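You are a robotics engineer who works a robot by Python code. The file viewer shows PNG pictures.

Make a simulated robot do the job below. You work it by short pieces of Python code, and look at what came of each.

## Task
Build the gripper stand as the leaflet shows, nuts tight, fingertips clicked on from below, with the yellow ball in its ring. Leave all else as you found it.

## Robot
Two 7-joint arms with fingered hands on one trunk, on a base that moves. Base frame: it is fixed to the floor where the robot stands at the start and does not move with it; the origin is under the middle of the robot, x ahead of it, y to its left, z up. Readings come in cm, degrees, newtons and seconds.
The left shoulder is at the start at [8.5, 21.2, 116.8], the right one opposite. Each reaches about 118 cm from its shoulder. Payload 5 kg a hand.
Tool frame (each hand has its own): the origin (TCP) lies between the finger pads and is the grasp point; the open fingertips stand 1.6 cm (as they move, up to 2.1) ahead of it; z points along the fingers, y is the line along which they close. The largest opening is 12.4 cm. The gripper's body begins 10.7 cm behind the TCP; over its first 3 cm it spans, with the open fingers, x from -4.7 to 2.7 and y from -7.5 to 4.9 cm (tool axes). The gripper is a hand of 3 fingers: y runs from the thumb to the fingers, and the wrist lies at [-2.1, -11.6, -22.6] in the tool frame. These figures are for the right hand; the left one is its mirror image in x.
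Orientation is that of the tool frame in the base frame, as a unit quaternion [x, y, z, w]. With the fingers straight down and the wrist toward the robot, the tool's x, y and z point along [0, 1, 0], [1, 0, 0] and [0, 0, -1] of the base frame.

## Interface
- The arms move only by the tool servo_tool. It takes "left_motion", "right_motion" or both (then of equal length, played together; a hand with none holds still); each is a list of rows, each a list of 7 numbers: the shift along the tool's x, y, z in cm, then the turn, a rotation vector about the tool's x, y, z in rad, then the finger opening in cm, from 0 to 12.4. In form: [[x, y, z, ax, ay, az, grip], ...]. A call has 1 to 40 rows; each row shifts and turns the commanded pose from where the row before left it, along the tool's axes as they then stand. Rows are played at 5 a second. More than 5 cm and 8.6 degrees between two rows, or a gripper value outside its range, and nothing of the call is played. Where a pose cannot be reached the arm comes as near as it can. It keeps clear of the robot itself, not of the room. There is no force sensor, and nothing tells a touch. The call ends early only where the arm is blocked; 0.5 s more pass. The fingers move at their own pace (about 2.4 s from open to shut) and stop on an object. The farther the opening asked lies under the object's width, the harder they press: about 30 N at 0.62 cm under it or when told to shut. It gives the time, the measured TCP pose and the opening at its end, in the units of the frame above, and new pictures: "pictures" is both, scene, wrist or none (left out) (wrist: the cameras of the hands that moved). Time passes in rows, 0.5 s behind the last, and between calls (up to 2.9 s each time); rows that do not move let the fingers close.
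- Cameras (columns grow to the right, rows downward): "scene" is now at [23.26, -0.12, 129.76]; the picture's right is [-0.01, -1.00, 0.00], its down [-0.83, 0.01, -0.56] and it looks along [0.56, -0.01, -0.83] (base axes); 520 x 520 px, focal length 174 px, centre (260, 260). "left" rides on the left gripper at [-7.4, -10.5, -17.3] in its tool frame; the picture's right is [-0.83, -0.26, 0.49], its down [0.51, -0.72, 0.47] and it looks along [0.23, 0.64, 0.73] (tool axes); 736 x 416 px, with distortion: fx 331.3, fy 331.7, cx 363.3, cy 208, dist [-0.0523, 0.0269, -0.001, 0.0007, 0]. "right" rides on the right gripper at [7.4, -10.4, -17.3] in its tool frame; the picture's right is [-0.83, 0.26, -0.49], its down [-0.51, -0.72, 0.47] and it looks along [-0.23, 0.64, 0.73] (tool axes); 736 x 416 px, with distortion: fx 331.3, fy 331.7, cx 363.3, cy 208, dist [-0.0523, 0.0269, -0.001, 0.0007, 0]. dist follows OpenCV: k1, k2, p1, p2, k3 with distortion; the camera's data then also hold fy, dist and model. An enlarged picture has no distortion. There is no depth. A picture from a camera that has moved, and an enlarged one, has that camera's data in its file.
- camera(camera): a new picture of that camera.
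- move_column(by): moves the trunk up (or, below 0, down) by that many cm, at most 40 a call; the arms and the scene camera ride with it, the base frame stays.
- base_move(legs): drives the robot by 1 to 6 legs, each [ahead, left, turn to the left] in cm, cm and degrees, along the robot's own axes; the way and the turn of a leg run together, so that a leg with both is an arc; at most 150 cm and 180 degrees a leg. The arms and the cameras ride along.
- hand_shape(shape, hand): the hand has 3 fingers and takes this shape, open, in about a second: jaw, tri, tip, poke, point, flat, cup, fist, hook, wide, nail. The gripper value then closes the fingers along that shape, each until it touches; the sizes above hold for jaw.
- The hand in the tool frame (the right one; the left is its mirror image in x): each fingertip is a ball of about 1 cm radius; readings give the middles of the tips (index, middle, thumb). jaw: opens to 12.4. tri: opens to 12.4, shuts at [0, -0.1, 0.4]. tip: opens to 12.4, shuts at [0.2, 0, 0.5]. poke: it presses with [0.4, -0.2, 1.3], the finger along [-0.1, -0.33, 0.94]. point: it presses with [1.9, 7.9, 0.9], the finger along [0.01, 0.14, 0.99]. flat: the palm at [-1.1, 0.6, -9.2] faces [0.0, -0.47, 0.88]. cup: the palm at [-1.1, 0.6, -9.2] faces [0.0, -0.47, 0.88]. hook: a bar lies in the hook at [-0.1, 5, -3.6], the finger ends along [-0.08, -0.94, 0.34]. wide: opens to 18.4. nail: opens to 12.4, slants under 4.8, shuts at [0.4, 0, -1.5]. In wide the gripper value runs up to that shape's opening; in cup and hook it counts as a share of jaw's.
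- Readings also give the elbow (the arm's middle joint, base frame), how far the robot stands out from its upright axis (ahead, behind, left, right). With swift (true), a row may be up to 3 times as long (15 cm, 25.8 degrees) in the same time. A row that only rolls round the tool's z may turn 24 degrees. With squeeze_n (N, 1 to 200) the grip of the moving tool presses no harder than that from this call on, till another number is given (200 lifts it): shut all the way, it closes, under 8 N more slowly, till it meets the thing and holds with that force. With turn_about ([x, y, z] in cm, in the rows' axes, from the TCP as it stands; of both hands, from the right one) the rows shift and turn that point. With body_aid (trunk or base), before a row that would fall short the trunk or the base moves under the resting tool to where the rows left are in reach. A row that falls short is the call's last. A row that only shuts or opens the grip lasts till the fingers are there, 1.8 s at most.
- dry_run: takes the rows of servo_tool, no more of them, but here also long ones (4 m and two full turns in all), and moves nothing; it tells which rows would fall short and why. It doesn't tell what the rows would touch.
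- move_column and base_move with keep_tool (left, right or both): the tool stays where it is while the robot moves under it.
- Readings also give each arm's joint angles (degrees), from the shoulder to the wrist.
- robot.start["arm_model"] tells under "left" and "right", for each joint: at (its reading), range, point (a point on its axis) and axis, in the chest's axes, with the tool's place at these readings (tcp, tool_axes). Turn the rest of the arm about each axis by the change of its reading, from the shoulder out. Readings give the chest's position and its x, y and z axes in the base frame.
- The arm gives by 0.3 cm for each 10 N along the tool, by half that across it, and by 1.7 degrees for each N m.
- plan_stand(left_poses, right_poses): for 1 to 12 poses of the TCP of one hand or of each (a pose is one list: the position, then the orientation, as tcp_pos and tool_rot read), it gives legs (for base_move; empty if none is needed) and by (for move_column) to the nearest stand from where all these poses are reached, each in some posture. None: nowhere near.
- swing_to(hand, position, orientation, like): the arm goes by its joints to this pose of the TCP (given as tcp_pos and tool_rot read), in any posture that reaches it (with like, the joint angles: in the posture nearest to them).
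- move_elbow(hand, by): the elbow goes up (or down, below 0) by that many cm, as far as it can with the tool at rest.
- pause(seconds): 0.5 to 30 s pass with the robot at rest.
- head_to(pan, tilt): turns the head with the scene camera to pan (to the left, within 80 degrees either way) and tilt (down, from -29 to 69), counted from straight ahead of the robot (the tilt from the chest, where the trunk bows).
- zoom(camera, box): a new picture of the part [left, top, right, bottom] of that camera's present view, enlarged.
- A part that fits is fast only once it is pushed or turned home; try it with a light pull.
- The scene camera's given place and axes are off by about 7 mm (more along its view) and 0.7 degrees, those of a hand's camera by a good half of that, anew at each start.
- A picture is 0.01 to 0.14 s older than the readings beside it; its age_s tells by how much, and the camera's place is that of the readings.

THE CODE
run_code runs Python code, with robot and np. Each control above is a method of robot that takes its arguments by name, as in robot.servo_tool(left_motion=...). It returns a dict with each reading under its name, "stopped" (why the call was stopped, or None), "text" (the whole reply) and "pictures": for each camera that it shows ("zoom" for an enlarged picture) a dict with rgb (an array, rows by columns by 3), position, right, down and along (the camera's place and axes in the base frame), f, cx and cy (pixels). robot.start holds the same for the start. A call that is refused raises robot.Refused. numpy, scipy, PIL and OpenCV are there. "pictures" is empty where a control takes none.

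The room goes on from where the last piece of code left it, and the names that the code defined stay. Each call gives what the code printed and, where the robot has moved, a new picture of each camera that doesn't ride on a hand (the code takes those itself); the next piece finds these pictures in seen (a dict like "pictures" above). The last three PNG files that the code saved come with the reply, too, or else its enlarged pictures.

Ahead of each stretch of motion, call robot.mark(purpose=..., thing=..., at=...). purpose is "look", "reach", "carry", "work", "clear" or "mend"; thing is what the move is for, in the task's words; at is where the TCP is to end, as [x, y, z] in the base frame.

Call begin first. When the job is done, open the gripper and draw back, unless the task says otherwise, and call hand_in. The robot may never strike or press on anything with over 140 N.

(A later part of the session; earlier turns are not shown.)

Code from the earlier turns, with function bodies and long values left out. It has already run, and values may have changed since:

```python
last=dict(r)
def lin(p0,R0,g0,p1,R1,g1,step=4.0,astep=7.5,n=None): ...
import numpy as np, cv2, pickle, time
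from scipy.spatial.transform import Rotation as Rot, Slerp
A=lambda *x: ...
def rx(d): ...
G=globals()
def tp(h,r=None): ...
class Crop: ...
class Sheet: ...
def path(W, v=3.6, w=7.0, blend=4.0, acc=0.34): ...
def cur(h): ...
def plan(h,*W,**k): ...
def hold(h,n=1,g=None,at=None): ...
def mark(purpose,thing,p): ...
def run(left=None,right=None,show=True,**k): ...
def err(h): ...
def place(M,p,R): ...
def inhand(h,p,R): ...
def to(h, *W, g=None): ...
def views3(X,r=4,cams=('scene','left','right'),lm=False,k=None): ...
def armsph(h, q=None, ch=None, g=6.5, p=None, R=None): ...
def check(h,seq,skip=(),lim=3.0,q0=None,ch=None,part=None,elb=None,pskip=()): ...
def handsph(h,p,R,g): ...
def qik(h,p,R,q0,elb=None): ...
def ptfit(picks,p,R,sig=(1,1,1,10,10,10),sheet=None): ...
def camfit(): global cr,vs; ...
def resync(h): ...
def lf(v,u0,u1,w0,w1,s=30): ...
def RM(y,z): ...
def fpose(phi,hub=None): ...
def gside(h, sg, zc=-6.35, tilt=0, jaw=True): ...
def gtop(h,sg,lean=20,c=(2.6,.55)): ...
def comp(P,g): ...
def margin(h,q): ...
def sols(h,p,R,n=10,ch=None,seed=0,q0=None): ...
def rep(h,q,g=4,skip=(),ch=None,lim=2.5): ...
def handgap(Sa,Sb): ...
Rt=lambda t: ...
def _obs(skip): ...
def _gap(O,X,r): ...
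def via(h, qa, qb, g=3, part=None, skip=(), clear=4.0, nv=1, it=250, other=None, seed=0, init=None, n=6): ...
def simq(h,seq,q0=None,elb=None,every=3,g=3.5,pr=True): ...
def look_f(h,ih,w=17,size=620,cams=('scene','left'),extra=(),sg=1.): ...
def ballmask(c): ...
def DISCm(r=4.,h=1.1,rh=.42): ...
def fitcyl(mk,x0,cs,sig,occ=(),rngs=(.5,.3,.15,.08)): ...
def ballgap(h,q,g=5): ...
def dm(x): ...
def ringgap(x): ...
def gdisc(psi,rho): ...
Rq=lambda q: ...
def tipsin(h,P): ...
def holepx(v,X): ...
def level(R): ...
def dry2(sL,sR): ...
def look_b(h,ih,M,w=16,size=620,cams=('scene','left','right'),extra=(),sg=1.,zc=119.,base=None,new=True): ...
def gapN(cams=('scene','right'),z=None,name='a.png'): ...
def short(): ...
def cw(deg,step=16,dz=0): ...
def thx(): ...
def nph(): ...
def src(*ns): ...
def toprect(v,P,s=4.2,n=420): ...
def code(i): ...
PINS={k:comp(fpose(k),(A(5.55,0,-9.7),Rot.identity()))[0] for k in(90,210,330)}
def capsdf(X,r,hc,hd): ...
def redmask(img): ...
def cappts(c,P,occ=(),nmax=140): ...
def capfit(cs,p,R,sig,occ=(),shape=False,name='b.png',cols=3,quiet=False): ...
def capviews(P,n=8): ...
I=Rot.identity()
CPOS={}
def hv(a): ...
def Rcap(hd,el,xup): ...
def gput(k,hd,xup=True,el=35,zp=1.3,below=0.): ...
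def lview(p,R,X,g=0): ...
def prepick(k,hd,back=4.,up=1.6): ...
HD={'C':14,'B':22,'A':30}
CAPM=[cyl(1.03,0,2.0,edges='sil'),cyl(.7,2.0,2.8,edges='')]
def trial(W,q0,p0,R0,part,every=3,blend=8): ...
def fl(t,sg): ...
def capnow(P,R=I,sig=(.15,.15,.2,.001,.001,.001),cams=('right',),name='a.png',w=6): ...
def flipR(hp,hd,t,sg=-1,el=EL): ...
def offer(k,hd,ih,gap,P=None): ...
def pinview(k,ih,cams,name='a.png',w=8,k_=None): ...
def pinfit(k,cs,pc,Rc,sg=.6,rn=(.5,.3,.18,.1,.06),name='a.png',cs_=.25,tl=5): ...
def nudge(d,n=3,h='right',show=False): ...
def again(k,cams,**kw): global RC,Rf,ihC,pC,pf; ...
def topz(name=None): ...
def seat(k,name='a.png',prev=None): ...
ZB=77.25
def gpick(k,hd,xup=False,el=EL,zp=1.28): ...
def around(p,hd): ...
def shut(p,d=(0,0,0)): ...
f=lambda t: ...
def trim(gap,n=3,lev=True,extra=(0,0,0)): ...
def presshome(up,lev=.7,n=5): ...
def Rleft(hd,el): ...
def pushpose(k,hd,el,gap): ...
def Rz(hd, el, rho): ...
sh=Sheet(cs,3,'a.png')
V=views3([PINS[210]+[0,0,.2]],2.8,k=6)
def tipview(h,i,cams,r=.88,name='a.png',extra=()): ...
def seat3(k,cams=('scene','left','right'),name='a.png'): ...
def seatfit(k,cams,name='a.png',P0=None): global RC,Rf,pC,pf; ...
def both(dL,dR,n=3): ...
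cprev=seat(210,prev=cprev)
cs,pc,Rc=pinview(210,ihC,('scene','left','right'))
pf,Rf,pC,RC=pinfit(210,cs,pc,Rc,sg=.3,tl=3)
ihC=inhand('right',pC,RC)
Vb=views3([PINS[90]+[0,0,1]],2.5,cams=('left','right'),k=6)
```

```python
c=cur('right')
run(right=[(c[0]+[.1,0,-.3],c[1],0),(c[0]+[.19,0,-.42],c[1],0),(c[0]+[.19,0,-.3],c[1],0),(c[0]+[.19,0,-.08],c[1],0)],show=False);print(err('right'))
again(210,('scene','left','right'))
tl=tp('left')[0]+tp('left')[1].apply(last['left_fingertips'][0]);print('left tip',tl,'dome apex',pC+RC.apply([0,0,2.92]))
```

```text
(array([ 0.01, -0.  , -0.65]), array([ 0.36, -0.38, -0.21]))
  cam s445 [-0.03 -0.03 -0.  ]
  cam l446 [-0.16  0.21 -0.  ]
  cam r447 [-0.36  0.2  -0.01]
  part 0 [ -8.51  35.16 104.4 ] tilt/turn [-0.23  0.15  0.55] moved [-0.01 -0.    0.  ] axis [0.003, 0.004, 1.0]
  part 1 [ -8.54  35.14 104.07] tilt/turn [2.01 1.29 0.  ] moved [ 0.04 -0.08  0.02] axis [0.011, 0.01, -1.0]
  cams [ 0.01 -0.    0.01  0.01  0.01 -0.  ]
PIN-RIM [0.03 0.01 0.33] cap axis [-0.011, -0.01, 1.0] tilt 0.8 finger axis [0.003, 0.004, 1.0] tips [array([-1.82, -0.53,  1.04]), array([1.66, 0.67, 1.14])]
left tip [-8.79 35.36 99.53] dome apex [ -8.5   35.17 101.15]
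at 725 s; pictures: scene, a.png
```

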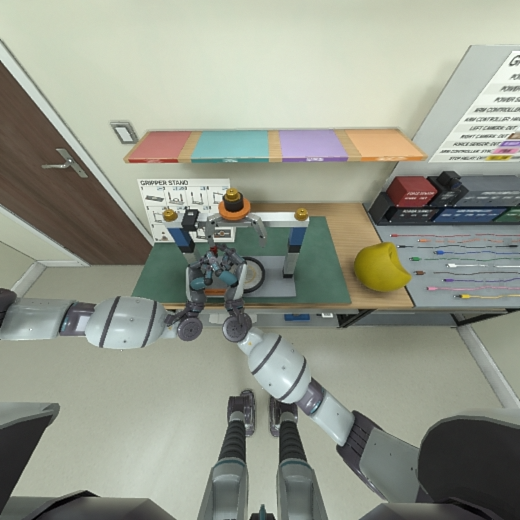

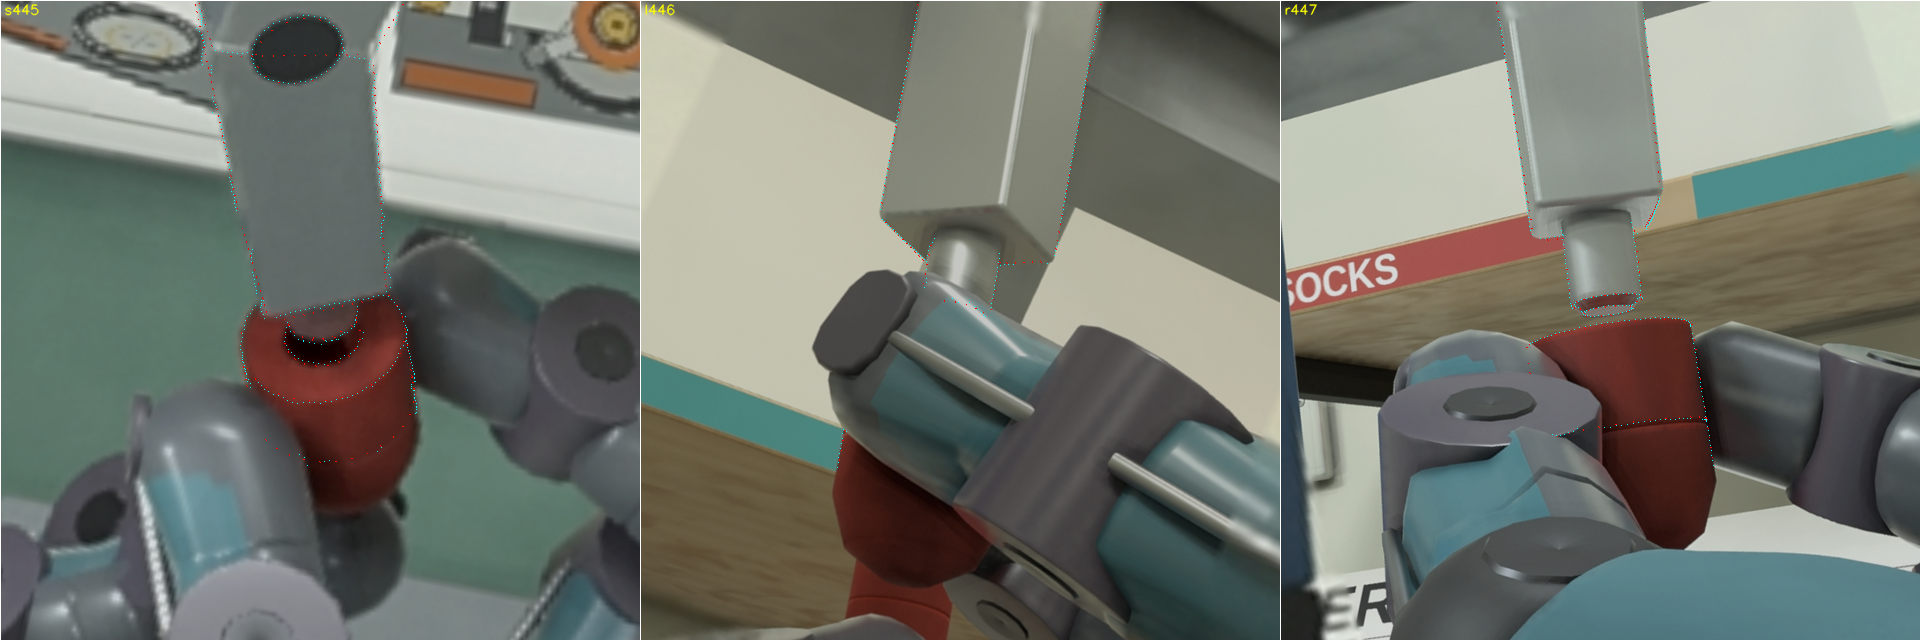

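```python
cR=cur('right');cL=cur('left')
mark('work','red fingertip cap',cR[0]+[0,0,2.3])
sL=to('left',(cL[0]+[.05,.05,1.85],cL[1],4),(cL[0]+[.05,.22,3.2],cL[1],4))
sR=to('right',(cR[0]+[.03,.04,1.5],cR[1],4),(cR[0]+[.03,.25,2.3],cR[1],4))
run(left=sL,right=sR,show=False);print(err('right'),last['right_fingertips'],err('left'),last['left_fingertips'][0])
cprev=seat(210);vs2=topz()
```

```text
(array([ 0.08,  0.12, -0.82]), array([ 0.06, -0.39, -0.34])) [[0.37, 1.85, 0.44], [-1.29, -0.27, -7.05], [-0.01, -1.69, 0.28]] (array([ 0.03,  0.17, -0.67]), array([-0.1 , -0.12,  0.43])) [-0.39, 0.06, 0.37]
  part 0 [ -0.5   40.48 112.36] tilt/turn [-0.05  0.8   0.  ] moved [ 0.    0.68 -0.54] axis [0.014, 0.001, 1.0]
  cams [-0. -0.]
at 727 s; pictures: scene, a.png, b.png
```

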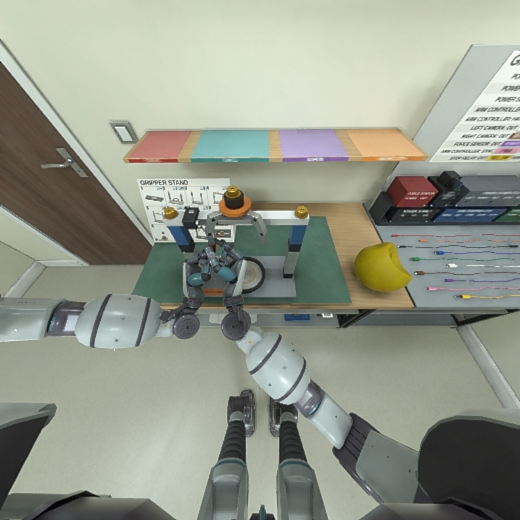

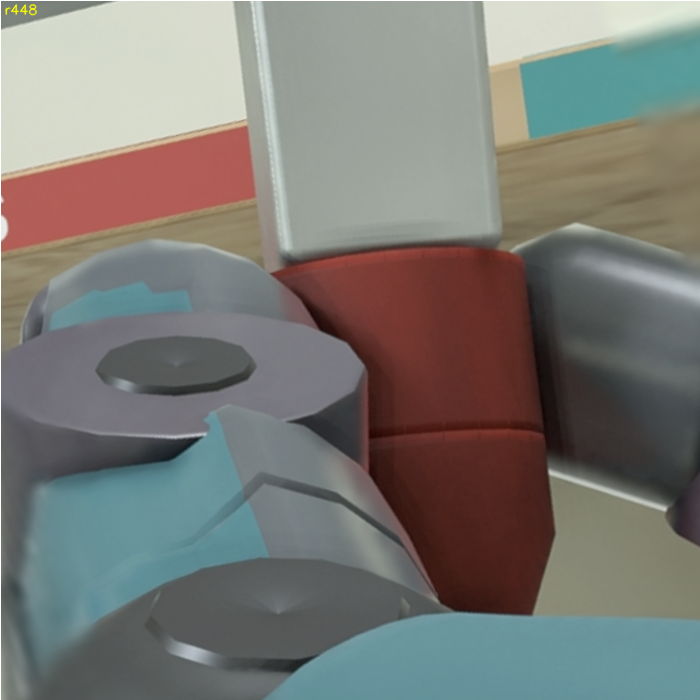

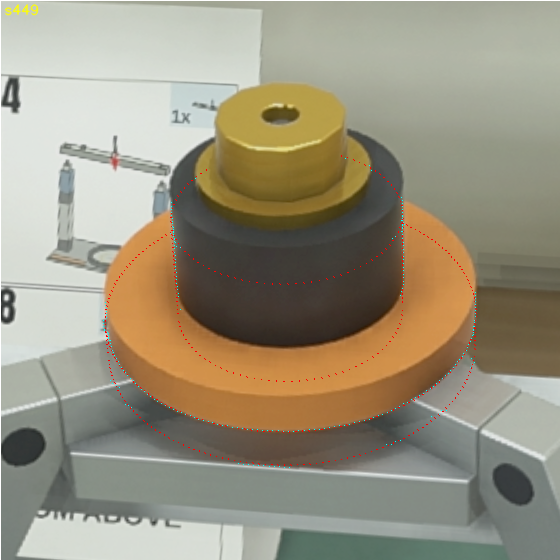

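```python
both((0,-.22,-2.0),(0,-.25,-.98),4);cprev=seat(210,prev=cprev);vs2=topz()
```

```text
R [ 0.05 -0.15 -0.26] [ 0.41 -0.29 -0.33] [[0.34, 1.69, 0.47], [0.12, -1.73, 0.3]] L [ 0.16  0.05 -0.22] [-0.01 -0.37  0.33] [-0.39, 0.06, 0.37] 
  part 0 [ -0.5   39.86 112.89] tilt/turn [ 0.06  0.31 -0.  ] moved [ 0.    0.06 -0.01] axis [0.005, -0.001, 1.0]
  cams [-0. -0.]
at 729 s; pictures: scene, a.png, b.png
```

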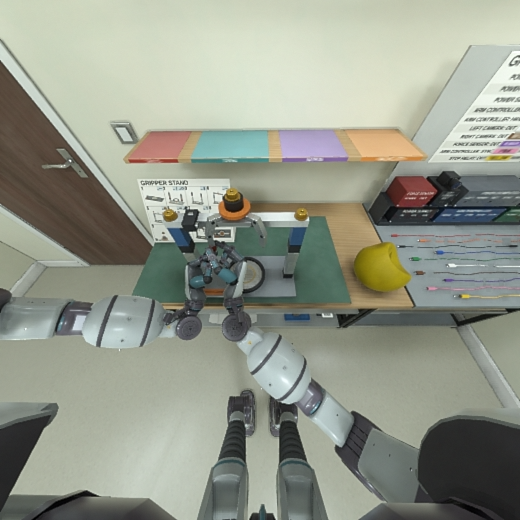

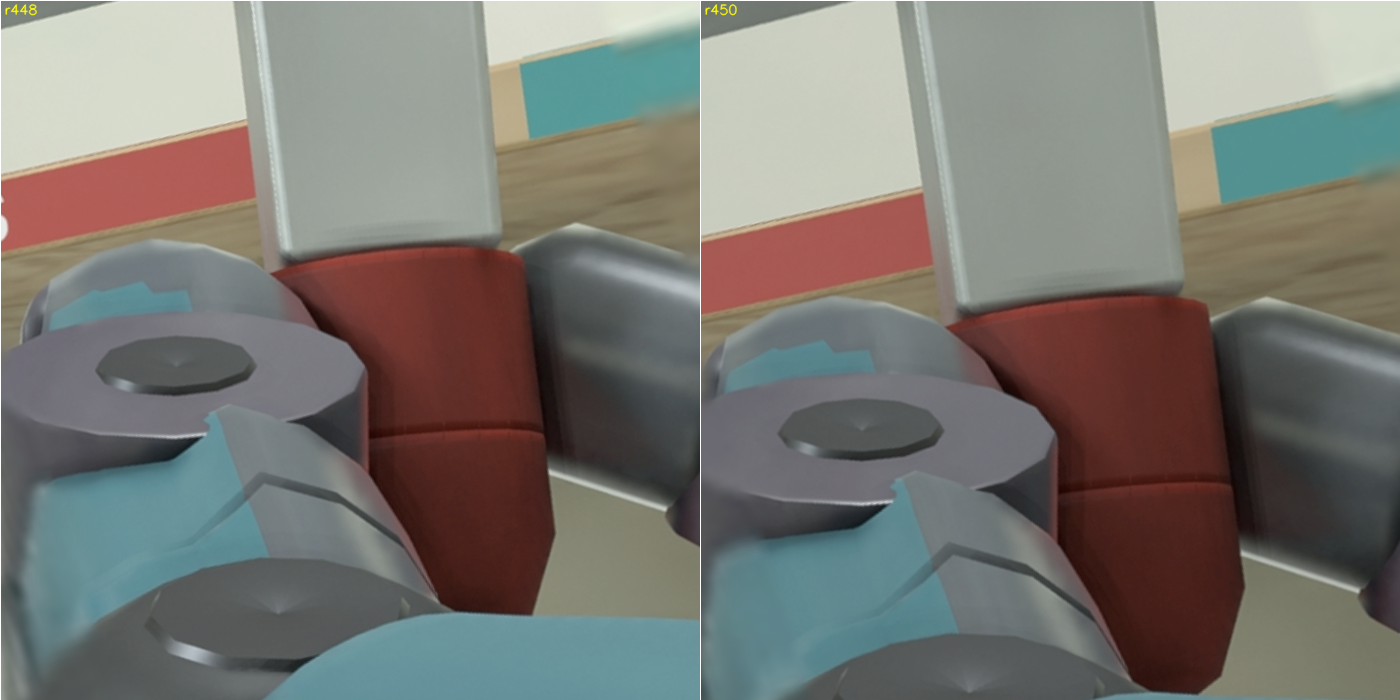

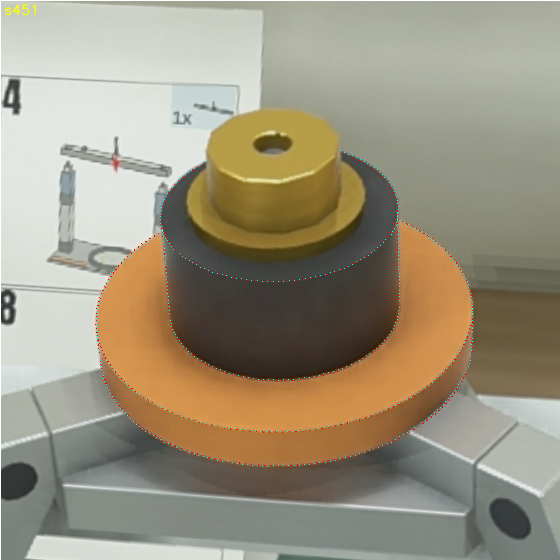

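```python
OBST['cap210']=place(CAPM,PINS[210]+[0,0,1.18],rx(180))
HD['A']=32;pp,Rp=prepick('A',HD['A'],3.5,1.4);c=cur('right');cL=cur('left');f=lambda t:flipR(HD['A'],55,t);g=3.
s0=[(c[0]+[0,0,.25],c[1],3.7),(c[0]+[0,0,.25],c[1],3.7)]
W=[(c[0]-hv(55)*4+[0,0,-1.2],c[1],3.7,.6),(A(5,29,100),f(1),g),(A(20,28.5,100),f(1),g),(A(30,39,99.5),f(.84),g),(A(28,56,95),f(.42),g),(A(14,67,87),f(.08),g),(pp+[.6,-.8,1.8],Rp,g),(pp,Rp,g,.6)]
sR=s0+path([s0[-1]]+W,blend=9);simq('right',sR,every=5,g=3);check('right',sR,lim=5)
pLw=cL[0]-hv(-60)*1.5+[0,0,-2.5]
sL=plan('left',(pLw,cL[1],0));check('left',sL,lim=4)
G['SHAPE']={'left':'tip'};print([round(handgap(handsph('left',*sL[min(i,len(sL)-1)]),handsph('right',*sR[i]))[0],1) for i in range(9)]);G['SHAPE']={}
print(dry2(sL,sR))
```

```text
0 [ -8.  35. 105.] J [12, 7, -47, 112, -112, -35, -146] m 26 elb [ 32. -15.  85.] | cap210 0.4(tip), f210 0.6(tip), beam 4.3(tip)
5 [ -1.  31. 102.] J [6, 15, -44, 116, -120, -36, -135] m 27 elb [ 39. -20.  86.] | 
10 [ 17.  29. 100.] J [2, 38, -39, 121, -116, -46, -121] m 22 elb [ 56. -21.  95.] | 
15 [29. 39. 99.] J [3, 44, -28, 123, -81, -38, -116] m 20 elb [ 60. -19.  98.] | 
20 [29. 47. 97.] J [21, 50, -38, 125, -31, -45, -121] m 18 elb [ 64.  -8. 101.] | 
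25 [28. 55. 95.] J [43, 54, -50, 120, 13, -44, -114] m 24 elb [ 66.   2. 106.] | postR 4.3(palm)
30 [21. 61. 91.] J [61, 48, -61, 104, 55, -37, -116] m 40 elb [ 62.  12. 109.] | 
35 [12. 68. 86.] J [64, 32, -57, 77, 100, -42, -137] m 35 elb [ 52.  19. 105.] | 
39 [ 5. 72. 80.] J [62, 16, -44, 55, 101, -52, -146] m 25 elb [ 39.  22. 101.] | capA 2.2(tip), table 2.4(thumb), postR 3.6(fore), blueR 3.7(fore)
right 40 rows ikerr 0.0 end J [  62.   16.  -44.   55.  101.  -52. -146.] elb [ 39.  22. 101.] | gaps: cap210 0.7(tip@0), f210 0.9(tip@0), capA 2.2(tip@39), table 2.4(thumb@39), postR 3.5(palm@27), blueR 3.7(fore@39), f330 3.9(tip@7), beam 4.3(tip@0)
left 3 rows ikerr 0.0 end J [  56.   59. -101.  114.  -94.  -80. -114.] elb [-53.   4. 111.] | gaps: postL 1.4(mid@2), cap210 2.2(tip@0), blueL 2.5(finger@0), f210 3.8(tip@0)
[np.float64(1.1), np.float64(2.3), np.float64(3.3), np.float64(4.5), np.float64(5.3), np.float64(7.2), np.float64(9.9), np.float64(13.1), np.float64(16.5)]
every row is in reach
left fingertips at the last pose, as now bent (base frame): [[11.8, 33.9, 98.2], [7.5, 33.8, 93.5], [7.0, 33.8, 95.6]]
right fingertips at the last pose, as now bent (base frame): [[43.8, 56.3, 79.4], [45.5, 50.6, 84.8], [47.2, 56.0, 79.7]]
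True
at 729 s; pictures: scene
```

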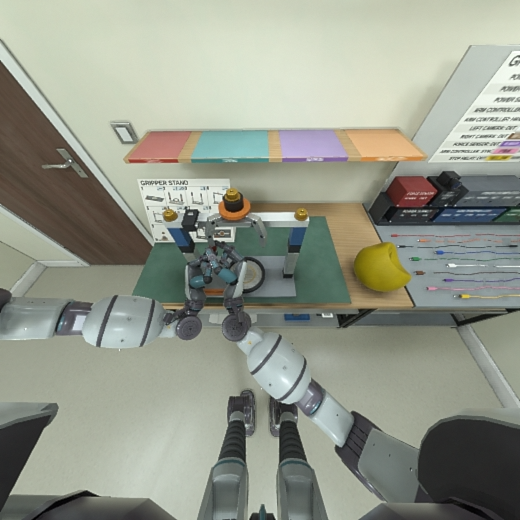

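```python
G['SHAPE']={'left':'tip'};print([round(float(handgap(handsph('left',*cL),handsph('right',*sR[i]))[0]),1) for i in range(9)]);G['SHAPE']={}
mark('reach','red fingertip cap',pp)
run(right=sR);print(rep('right',A(last['right_joint angles']),3,lim=5))
Vb=views3([PINS[210]+[0,0,.6]],2.8,cams=('scene','left'),k=6);c1=[Crop(v,PINS[210]+[0,0,.6],6,(600,600),gamma=.8) for v in Vb]
p,R=capnow(A(*CPOS['A'][:2],ZB),name='b.png');Sheet(c1+sh.c,3,'a.png')
```

```text
[0.5, 0.5, 1.2, 2.6, 3.4, 5.5, 8.5, 11.9, 15.4]
stopped: None | t 737.1 base [-3.9, -17.94, 54.6] trunk [-51.1, 5.2]
  right [ 4.84 71.95 80.  ] y [-0.851, -0.525, -0.006] z [-0.442, 0.724, -0.53] w 3.13 tip elb [ 38.  21. 100.] J [60, 14, -38, 55, 95, -55, -145]
   err right (array([ 0.24, -0.09, -0.31]), array([ 0.19, -0.3 , -0.33]))
J [60, 14, -38, 55, 95, -55, -145] m 26 elb [ 38.  21. 100.] | table 2.2(finger), capA 2.3(tip), postR 3.1(fore), blueR 3.2(fore)
  cap base [ 2.79 75.49 77.19] axis [-0.0, -0.0, 1.0] moved [ 0.16  0.19 -0.06] sd [0.11 0.07 0.03 0.   0.   0.  ] ['r454 92/109']
  tips in cap [array([-0.32, -4.58,  2.44]), array([ 4.16, -2.01,  2.7 ])]
at 737 s; pictures: scene, b.png, a.png
```

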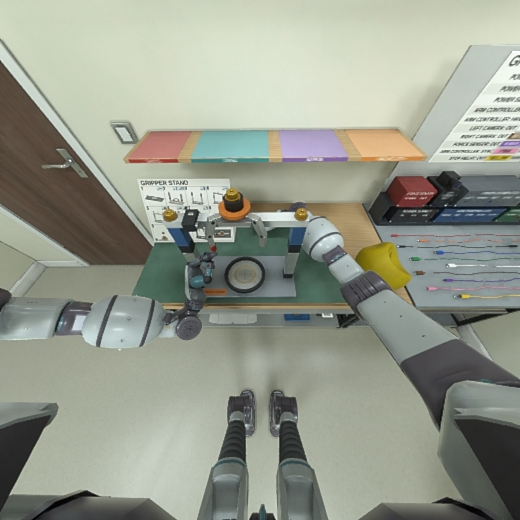

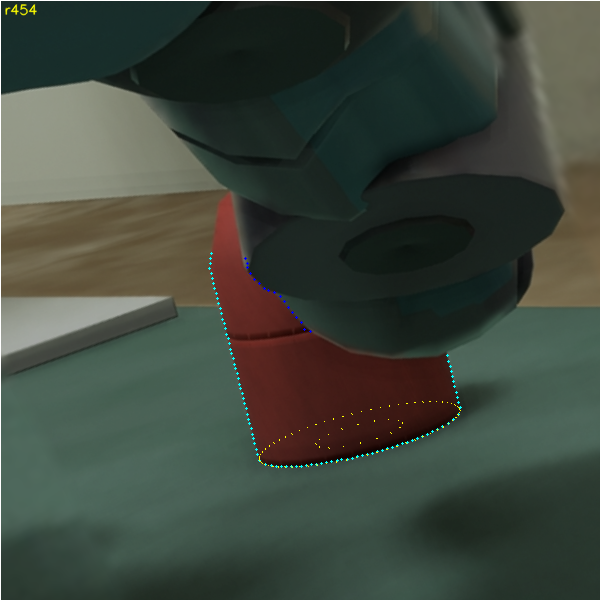

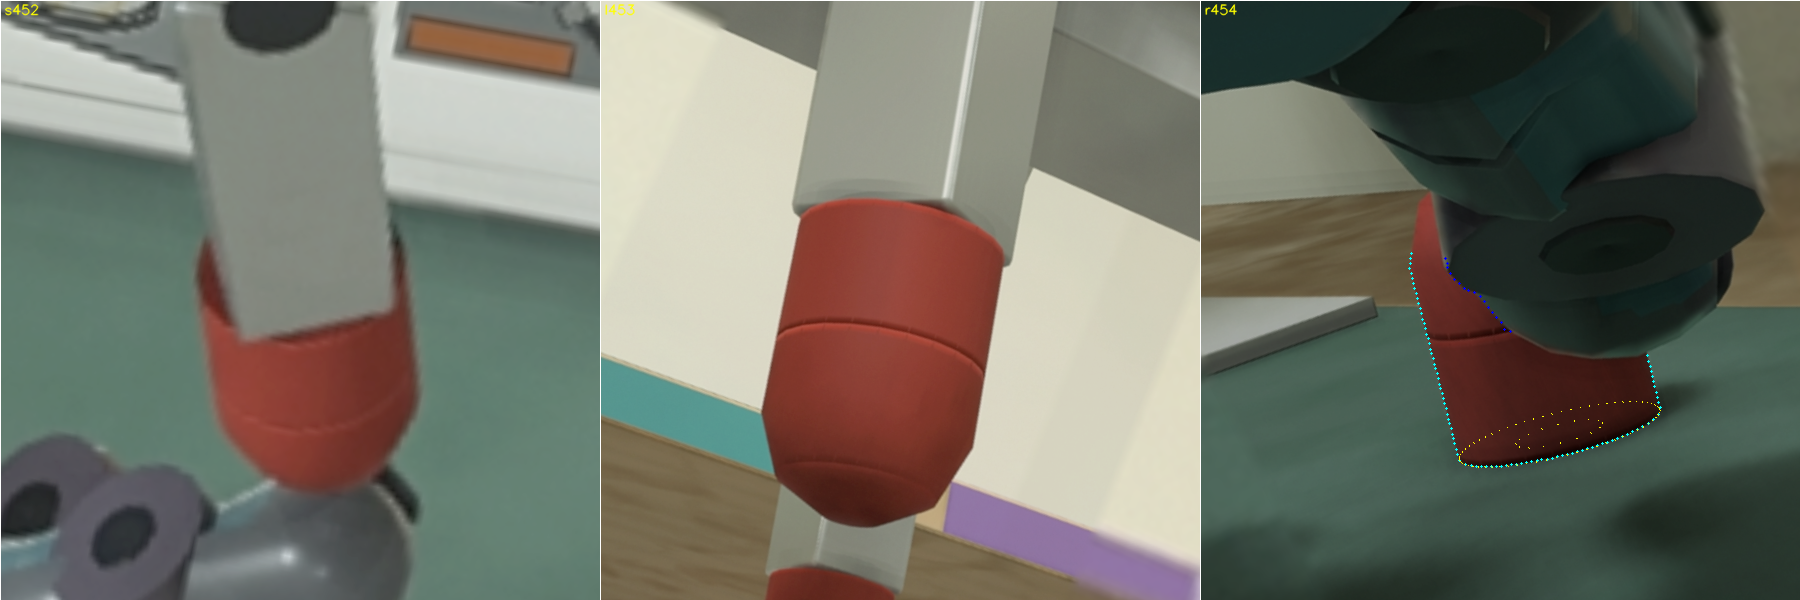

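```python
def around(p,hd,ahead=.12):
    t=np.array(tipsin('right',(p,I))[::2]).mean(0);c=cur('right');tg=c[0]-t+[0,0,1.27]+hv(hd)*ahead
    mark('reach','red fingertip cap',tg)
    run(right=plan('right',(tg-hv(hd)*1.0+[0,0,.15],c[1],3.,.6),(tg,c[1],3.,.3),blend=1),show=False);print(err('right'))
    p,R=capnow(p);t=np.array(tipsin('right',(p,I))[::2]).mean(0);print('ahead %.2f side %.2f z %.2f'%(t@hv(hd),t@hv(hd+90),t[2]));return p,t
p,t=around(p,HD['A'])
```

```text
(array([ 0.56, -0.13, -0.4 ]), array([ 0.19, -0.3 , -0.33]))
  cap base [ 2.81 75.47 77.22] axis [0.0, 0.0, 1.0] moved [ 0.02 -0.02  0.03] sd [0.11 0.05 0.03 0.   0.   0.  ] ['r455 97/97']
  tips in cap [array([-2.01, -1.19,  1.02]), array([2.47, 1.37, 1.29])]
ahead -0.05 side -0.24 z 1.16
at 738 s; pictures: scene, a.png
```

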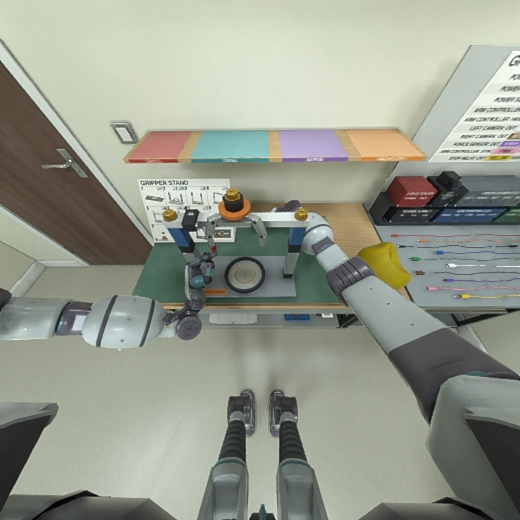

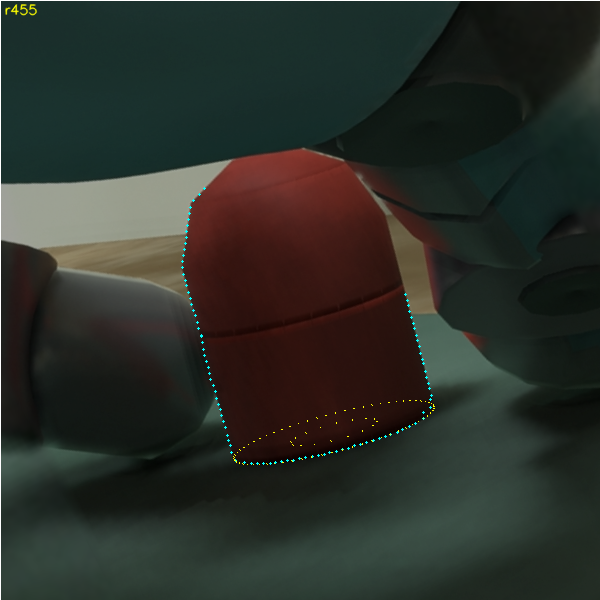

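```python
c=cur('right');tg=c[0]+hv(HD['A'])*.17+hv(HD['A']+90)*.22+[0,0,.16]
run(right=[(tg,c[1],3.),(tg,c[1],2.4),(tg,c[1],0.),(tg,c[1],0.)],squeeze_n=16,show=False);print(err('right'),last['right_width'],last['right_fingertips'])
p,R=capnow(p,sig=(.2,.2,.15,3,3,.001));t=np.array(tipsin('right',(p,R))[::2]).mean(0);print('ahead %.2f side %.2f z %.2f'%(t@hv(HD['A']),t@hv(HD['A']+90),t[2]))
ihC=inhand('right',p,I);OBST.pop('capA',None)
H3=48
pu,Ru=offer(330,H3,ihC,.6);c=cur('right');f=lambda t:flipR(HD['A'],H3,t)
W=[(c[0]+[.8,-.5,3.5],c[1],0),(A(14,67,88),f(.1),0),(A(28.5,56,95),f(.44),0),(A(30,39,99.5),f(.86),0),(A(20,28.5,100),Ru,0),(pu+[2.2,-3,-.9],Ru,0),(pu,Ru,0,.5)]
sR=plan('right',*W,blend=9);simq('right',sR,every=6,g=2);check('right',sR,part=(CAPM,ihC),lim=5)
cL=cur('left');tL0=cL[1].apply(last['left_fingertips'][0]);pL3=PINS[330]+[-.15,0.05,-.6-2.92-1.05-1.3]-tL0
sL=plan('left',(cL[0]+[1.5,-.5,-1.6],cL[1],0),(pL3,cL[1],0),v=1.8);G['SHAPE']={'left':'tip'};check('left',sL,lim=4)
print(handgap(armsph('left',qik('left',pL3,cL[1],last['left_joint angles']),g=0),armsph('right',qik('right',pu,Ru,A(12,30,-50,116,-112,-45,-135)),g=1.6)));G['SHAPE']={}
```

```text
(array([ 0.4 , -0.16, -0.53]), array([ 0.14, -0.29, -0.4 ])) 2.04 [[0.33, 1.7, 0.37], [-1.23, -0.54, -6.65], [-0.06, -1.75, 0.21]]
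  cap base [ 2.81 75.51 77.27] axis [-0.032, -0.043, 0.999] moved [-0.05 -0.02  0.06] sd [0.17 0.08 0.04 1.08 1.28 0.  ] ['r456 71/94']
  tips in cap [array([-1.56, -0.93,  0.97]), array([1.35, 0.95, 1.23])]
ahead 0.06 side 0.08 z 1.10
0 [ 3. 75. 80.] J [65, 8, -36, 43, 95, -57, -151] m 21 elb [ 33.  24. 102.] | table 2.2(thumb), postR 2.5(fore), blueR 2.5(fore)
6 [16. 66. 89.] J [55, 34, -44, 90, 73, -50, -129] m 43 elb [ 53.  14. 102.] | 
12 [26. 58. 94.] J [52, 51, -54, 114, 29, -48, -113] m 29 elb [ 64.   7. 107.] | postR 3.6(palm), blueR 3.7(palm)
18 [29. 49. 97.] J [43, 57, -62, 125, -23, -59, -109] m 18 elb [ 67.   1. 107.] | 
24 [29. 40. 99.] J [35, 59, -70, 124, -68, -70, -115] m 20 elb [ 68.  -3. 107.] | 
30 [ 14.  31. 101.] J [28, 46, -71, 121, -97, -72, -139] m 23 elb [60. -5. 98.] | blueR 4.8(tip)
34 [  8.  35. 102.] J [29, 36, -66, 117, -94, -65, -145] m 26 elb [54. -3. 93.] | f330 1.3(tip), blueR 2.5(mid), postR 2.6(mid)
right 35 rows ikerr 0.0 end J [  29.   36.  -66.  117.  -94.  -65. -145.] elb [54. -3. 93.] | gaps: f330* 0.8(PART@34), f330 1.3(tip@34), table* 1.3(PART@0), table 2.2(thumb@0), postR 2.5(fore@0), blueR 2.5(mid@34), beam 4.2(wrist@9)
left 12 rows ikerr 0.0 end J [  43.   41.  -83.  112.  -94.  -69. -131.] elb [-43.   4.  98.] | gaps: cap210 1.8(tip@0), postL 2.3(finger@0), blueL 2.7(finger@0), f210 3.4(tip@0)
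(np.float64(0.555465577240033), 'tip', 'mid')
at 740 s; pictures: scene, a.png
```

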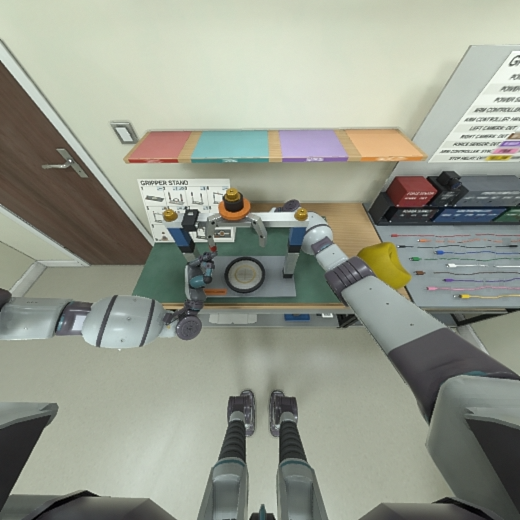

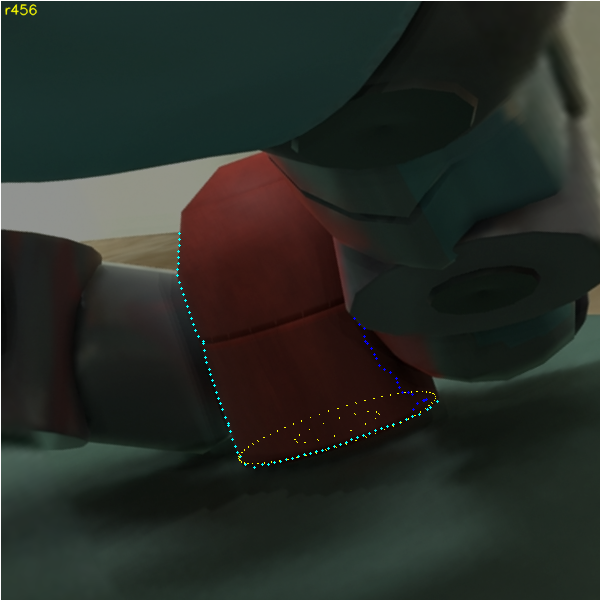

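```python
pL3=pL3-hv(-60)*1.2
sL=plan('left',(cL[0]+[1.5,-.5,-1.6],cL[1],0),(pL3,cL[1],0),v=1.8);sL=hold('left',len(sR)-len(sL))+sL
G['SHAPE']={'left':'tip'};print(min(handgap(handsph('left',*a),handsph('right',*b)) for a,b in zip(sL,sR)));G['SHAPE']={}
assert dry2(sL,sR)
mark('carry','red fingertip cap',pu);run(left=sL,right=sR);print(last['right_fingertips'],last['left_fingertips'])
cs,pc,Rc=pinview(330,ihC,('scene','left','right'))
pf,Rf,pC,RC=pinfit(330,cs,pc,Rc);ihC=inhand('right',pC,RC)
```

```text
(np.float64(1.1341234764876185), 'tip', 'thumb')
every row is in reach
left fingertips at the last pose, as now bent (base frame): [[25.3, 24.6, 98.5], [21.0, 24.5, 93.8], [20.5, 24.6, 95.9]]
right fingertips at the last pose, as now bent (base frame): [[28.2, 24.7, 102.5], [27.3, 19.2, 97.4], [24.9, 23.9, 102.1]]
stopped: None | t 747.8 base [-3.9, -17.94, 54.6] trunk [-51.1, 5.2]
  left [ 6.54 34.55 97.9 ] y [-0.505, 0.863, -0.003] z [0.729, 0.429, 0.533] w 0.0 poke elb [-42.  16. 106.] J [66, 40, -113, 113, -83, -89, -130]
  right [  7.89  35.07 101.84] y [0.668, 0.744, 0.011] z [-0.636, 0.563, 0.528] w 1.95 tip elb [52. -7. 91.] J [24, 34, -60, 117, -98, -60, -144]
   err left (array([ 0.27,  0.01, -0.1 ]), array([-0.07, -0.28,  0.34]))
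   err right (array([ 0.16, -0.15, -0.59]), array([ 0.13, -0.34,  0.09]))
[[0.33, 1.7, 0.37], [-1.26, -0.33, -7.07], [0.09, -1.75, 0.35]] [[-0.39, 0.06, 0.37], [1.39, -0.45, -5.69], [-0.77, -0.45, -5.06]]
  cam s457 [0.06 0.05 0.  ]
  cam l458 [-0.46  0.14 -0.  ]
  cam r459 [-0.03  0.3  -0.  ]
  part 0 [  7.51  35.23 104.4 ] tilt/turn [-0.13  0.07 -0.56] moved [-0.01  0.04  0.  ] axis [0.001, 0.002, 1.0]
  part 1 [  7.82  35.09 103.61] tilt/turn [ 3.51 -0.06  0.  ] moved [ 0.   -0.1   0.05] axis [0.013, 0.03, -0.999]
  cams [ 0.03 -0.01  0.04 -0.02  0.    0.03]
PIN-RIM [-0.31  0.15  0.8 ] cap axis [-0.013, -0.03, 0.999] tilt 1.9 finger axis [0.001, 0.002, 1.0] tips [array([-1.47, -0.83,  1.33]), array([1.41, 1.07, 1.47])]
at 748 s; pictures: scene, a.png
```

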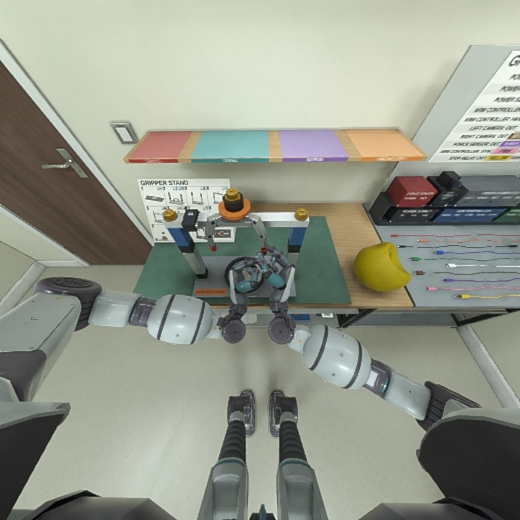

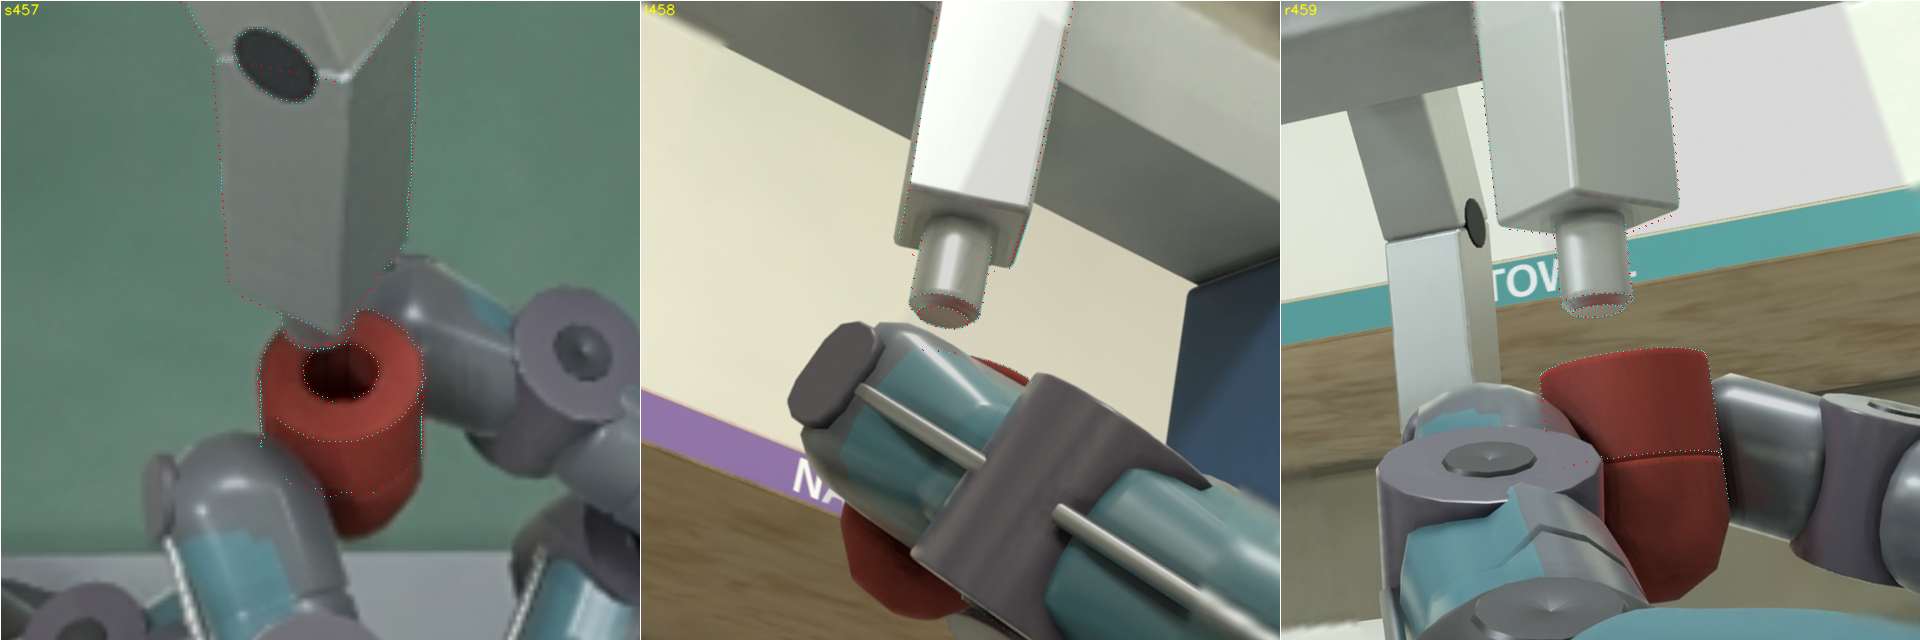

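```python
cR=cur('right');cL=cur('left')
a=RC.apply([0,0,-1]);Q=Rot.from_rotvec(np.cross(a,[0,0,1])*.6);t=tp('right')[0]
tgR=cR[0]+pf-[0,0,.25]-pC+(Q.apply(t-pC)-(t-pC))
tl=tp('left')[0]+tp('left')[1].apply(last['left_fingertips'][0]);tgL=cL[0]+pf+[-.2,.08,-.25-2.92-1.6]-tl;print(tgL-cL[0])
mark('carry','red fingertip cap',tgR+[0,0,2.2])
run(left=lin(*cL,tgL,cL[1],0,n=4),right=lin(*cR,tgR,Q*cR[1],0,n=4),show=False);print(err('right'),err('left'))
again(330,('scene','left','right'))
tl=tp('left')[0]+tp('left')[1].apply(last['left_fingertips'][0]);print('left tip',tl,'dome apex',pC+RC.apply([0,0,2.92]))
t=tipview('left',0,('scene','left'),name='b.png',extra=[(pC+RC.apply([0,0,1.88]),1.04)])
```

```text
[0.71 0.66 1.21]
(array([ 0.16, -0.14, -0.49]), array([ 0.2 , -0.22,  0.17])) (array([ 0.13, -0.01, -0.11]), array([-0.07, -0.28,  0.34]))
  cam s460 [0.06 0.05 0.  ]
  cam l461 [-0.31  0.4  -0.  ]
  cam r462 [-0.17  0.49 -0.  ]
  part 0 [  7.52  35.21 104.4 ] tilt/turn [-0.1   0.03  0.64] moved [-0.    0.02 -0.  ] axis [0.0, 0.002, 1.0]
  part 1 [  7.6   35.15 104.15] tilt/turn [0.51 0.16 0.  ] moved [ 0.   -0.01 -0.03] axis [0.004, 0.024, -1.0]
  cams [ 0.01 -0.    0.03  0.    0.01  0.02]
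PIN-RIM [-0.09  0.06  0.25] cap axis [-0.004, -0.024, 1.0] tilt 1.4 finger axis [0.0, 0.002, 1.0] tips [array([-1.53, -0.72,  1.24]), array([1.36, 1.18, 1.35])]
left tip [ 7.16 35.28 99.63] dome apex [  7.61  35.22 101.23]
tip [ 7.16 35.28 99.63]
at 749 s; pictures: scene, a.png, b.png
```

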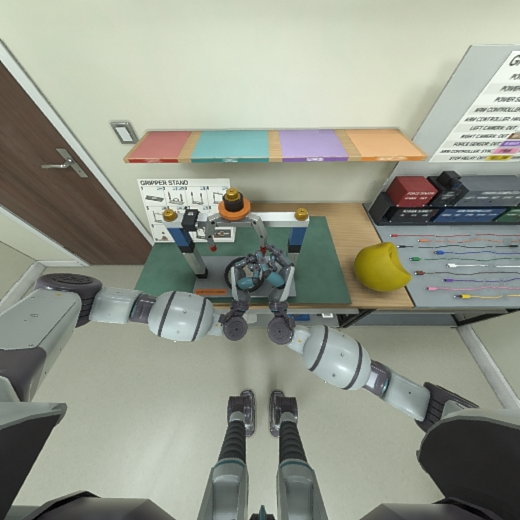

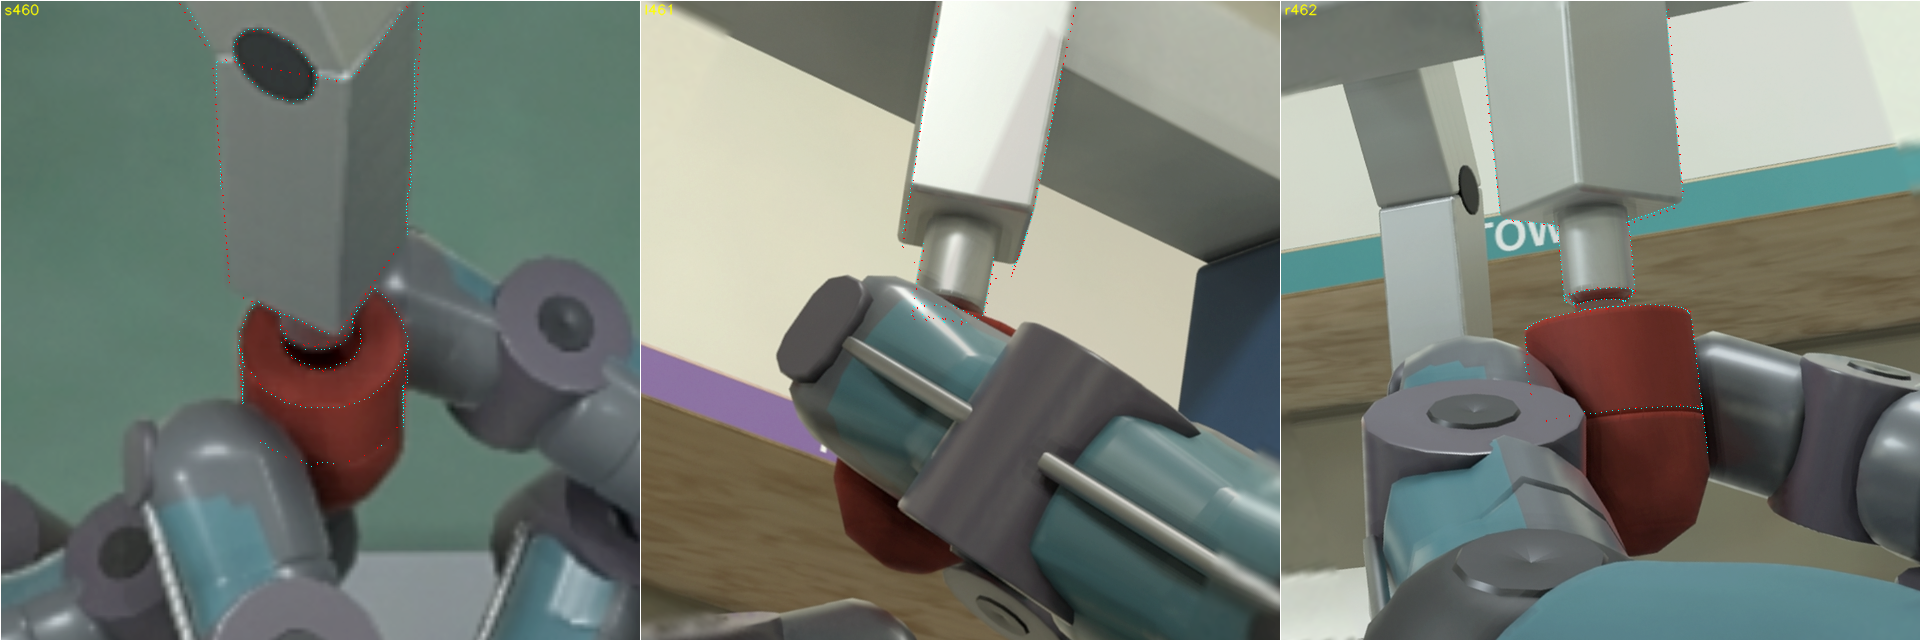

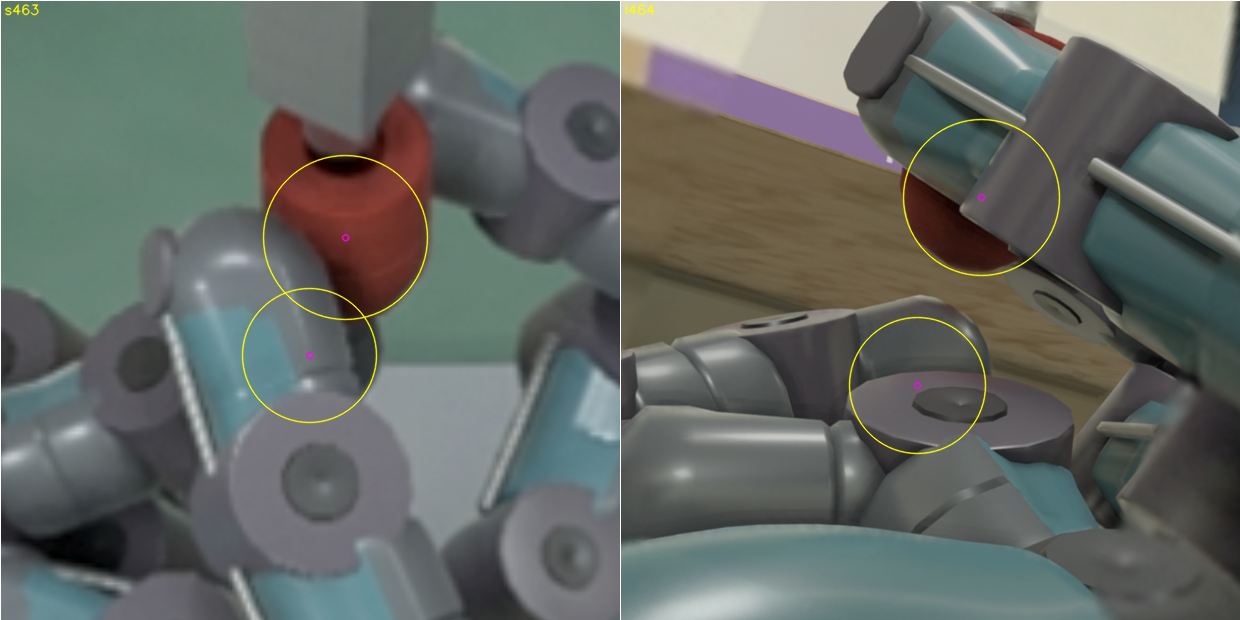

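```python
cR=cur('right');cL=cur('left')
mark('work','red fingertip cap',cR[0]+[0,0,2.2])
sR=to('right',(cR[0]+[-.11,.07,.12],cR[1],1),(cR[0]+[-.1,.07,.9],cR[1],3));sL=to('left',(cL[0]+[.24,0,1.05],cL[1],4))
run(left=sL,right=sR,show=False);print(err('right'),last['right_fingertips'],err('left'))
again(330,('scene','left','right'));cprev=Crop(V[2],PINS[330]+[0,0,1.1],5,(700,700),gamma=.8)
```

```text
(array([ 0.19, -0.21, -0.6 ]), array([ 0.2 , -0.22,  0.17])) [[0.33, 1.7, 0.37], [-1.26, -0.33, -7.07], [-0.03, -1.74, 0.31]] (array([ 0.14, -0.02, -0.08]), array([-0.07, -0.28,  0.34]))
  cam s465 [0.04 0.05 0.  ]
  cam l466 [-0.18  0.55  0.  ]
  cam r467 [-0.01  0.17 -0.  ]
  part 0 [  7.53  35.17 104.42] tilt/turn [-0.25 -0.3   0.95] moved [ 0.01 -0.02  0.02] axis [-0.005, 0.004, 1.0]
  part 1 [  7.53  35.12 104.87] tilt/turn [0.21 0.15 0.  ] moved [-0.01 -0.02 -0.  ] axis [0.004, 0.058, -0.998]
  cams [ 0.01 -0.01 -0.05 -0.11 -0.   -0.06]
PIN-RIM [-0.    0.04 -0.45] cap axis [-0.004, -0.058, 0.998] tilt 3.3 finger axis [-0.005, 0.004, 1.0] tips [array([-1.52, -0.73,  1.22]), array([1.35, 1.19, 1.37])]
at 750 s; pictures: scene, a.png
```

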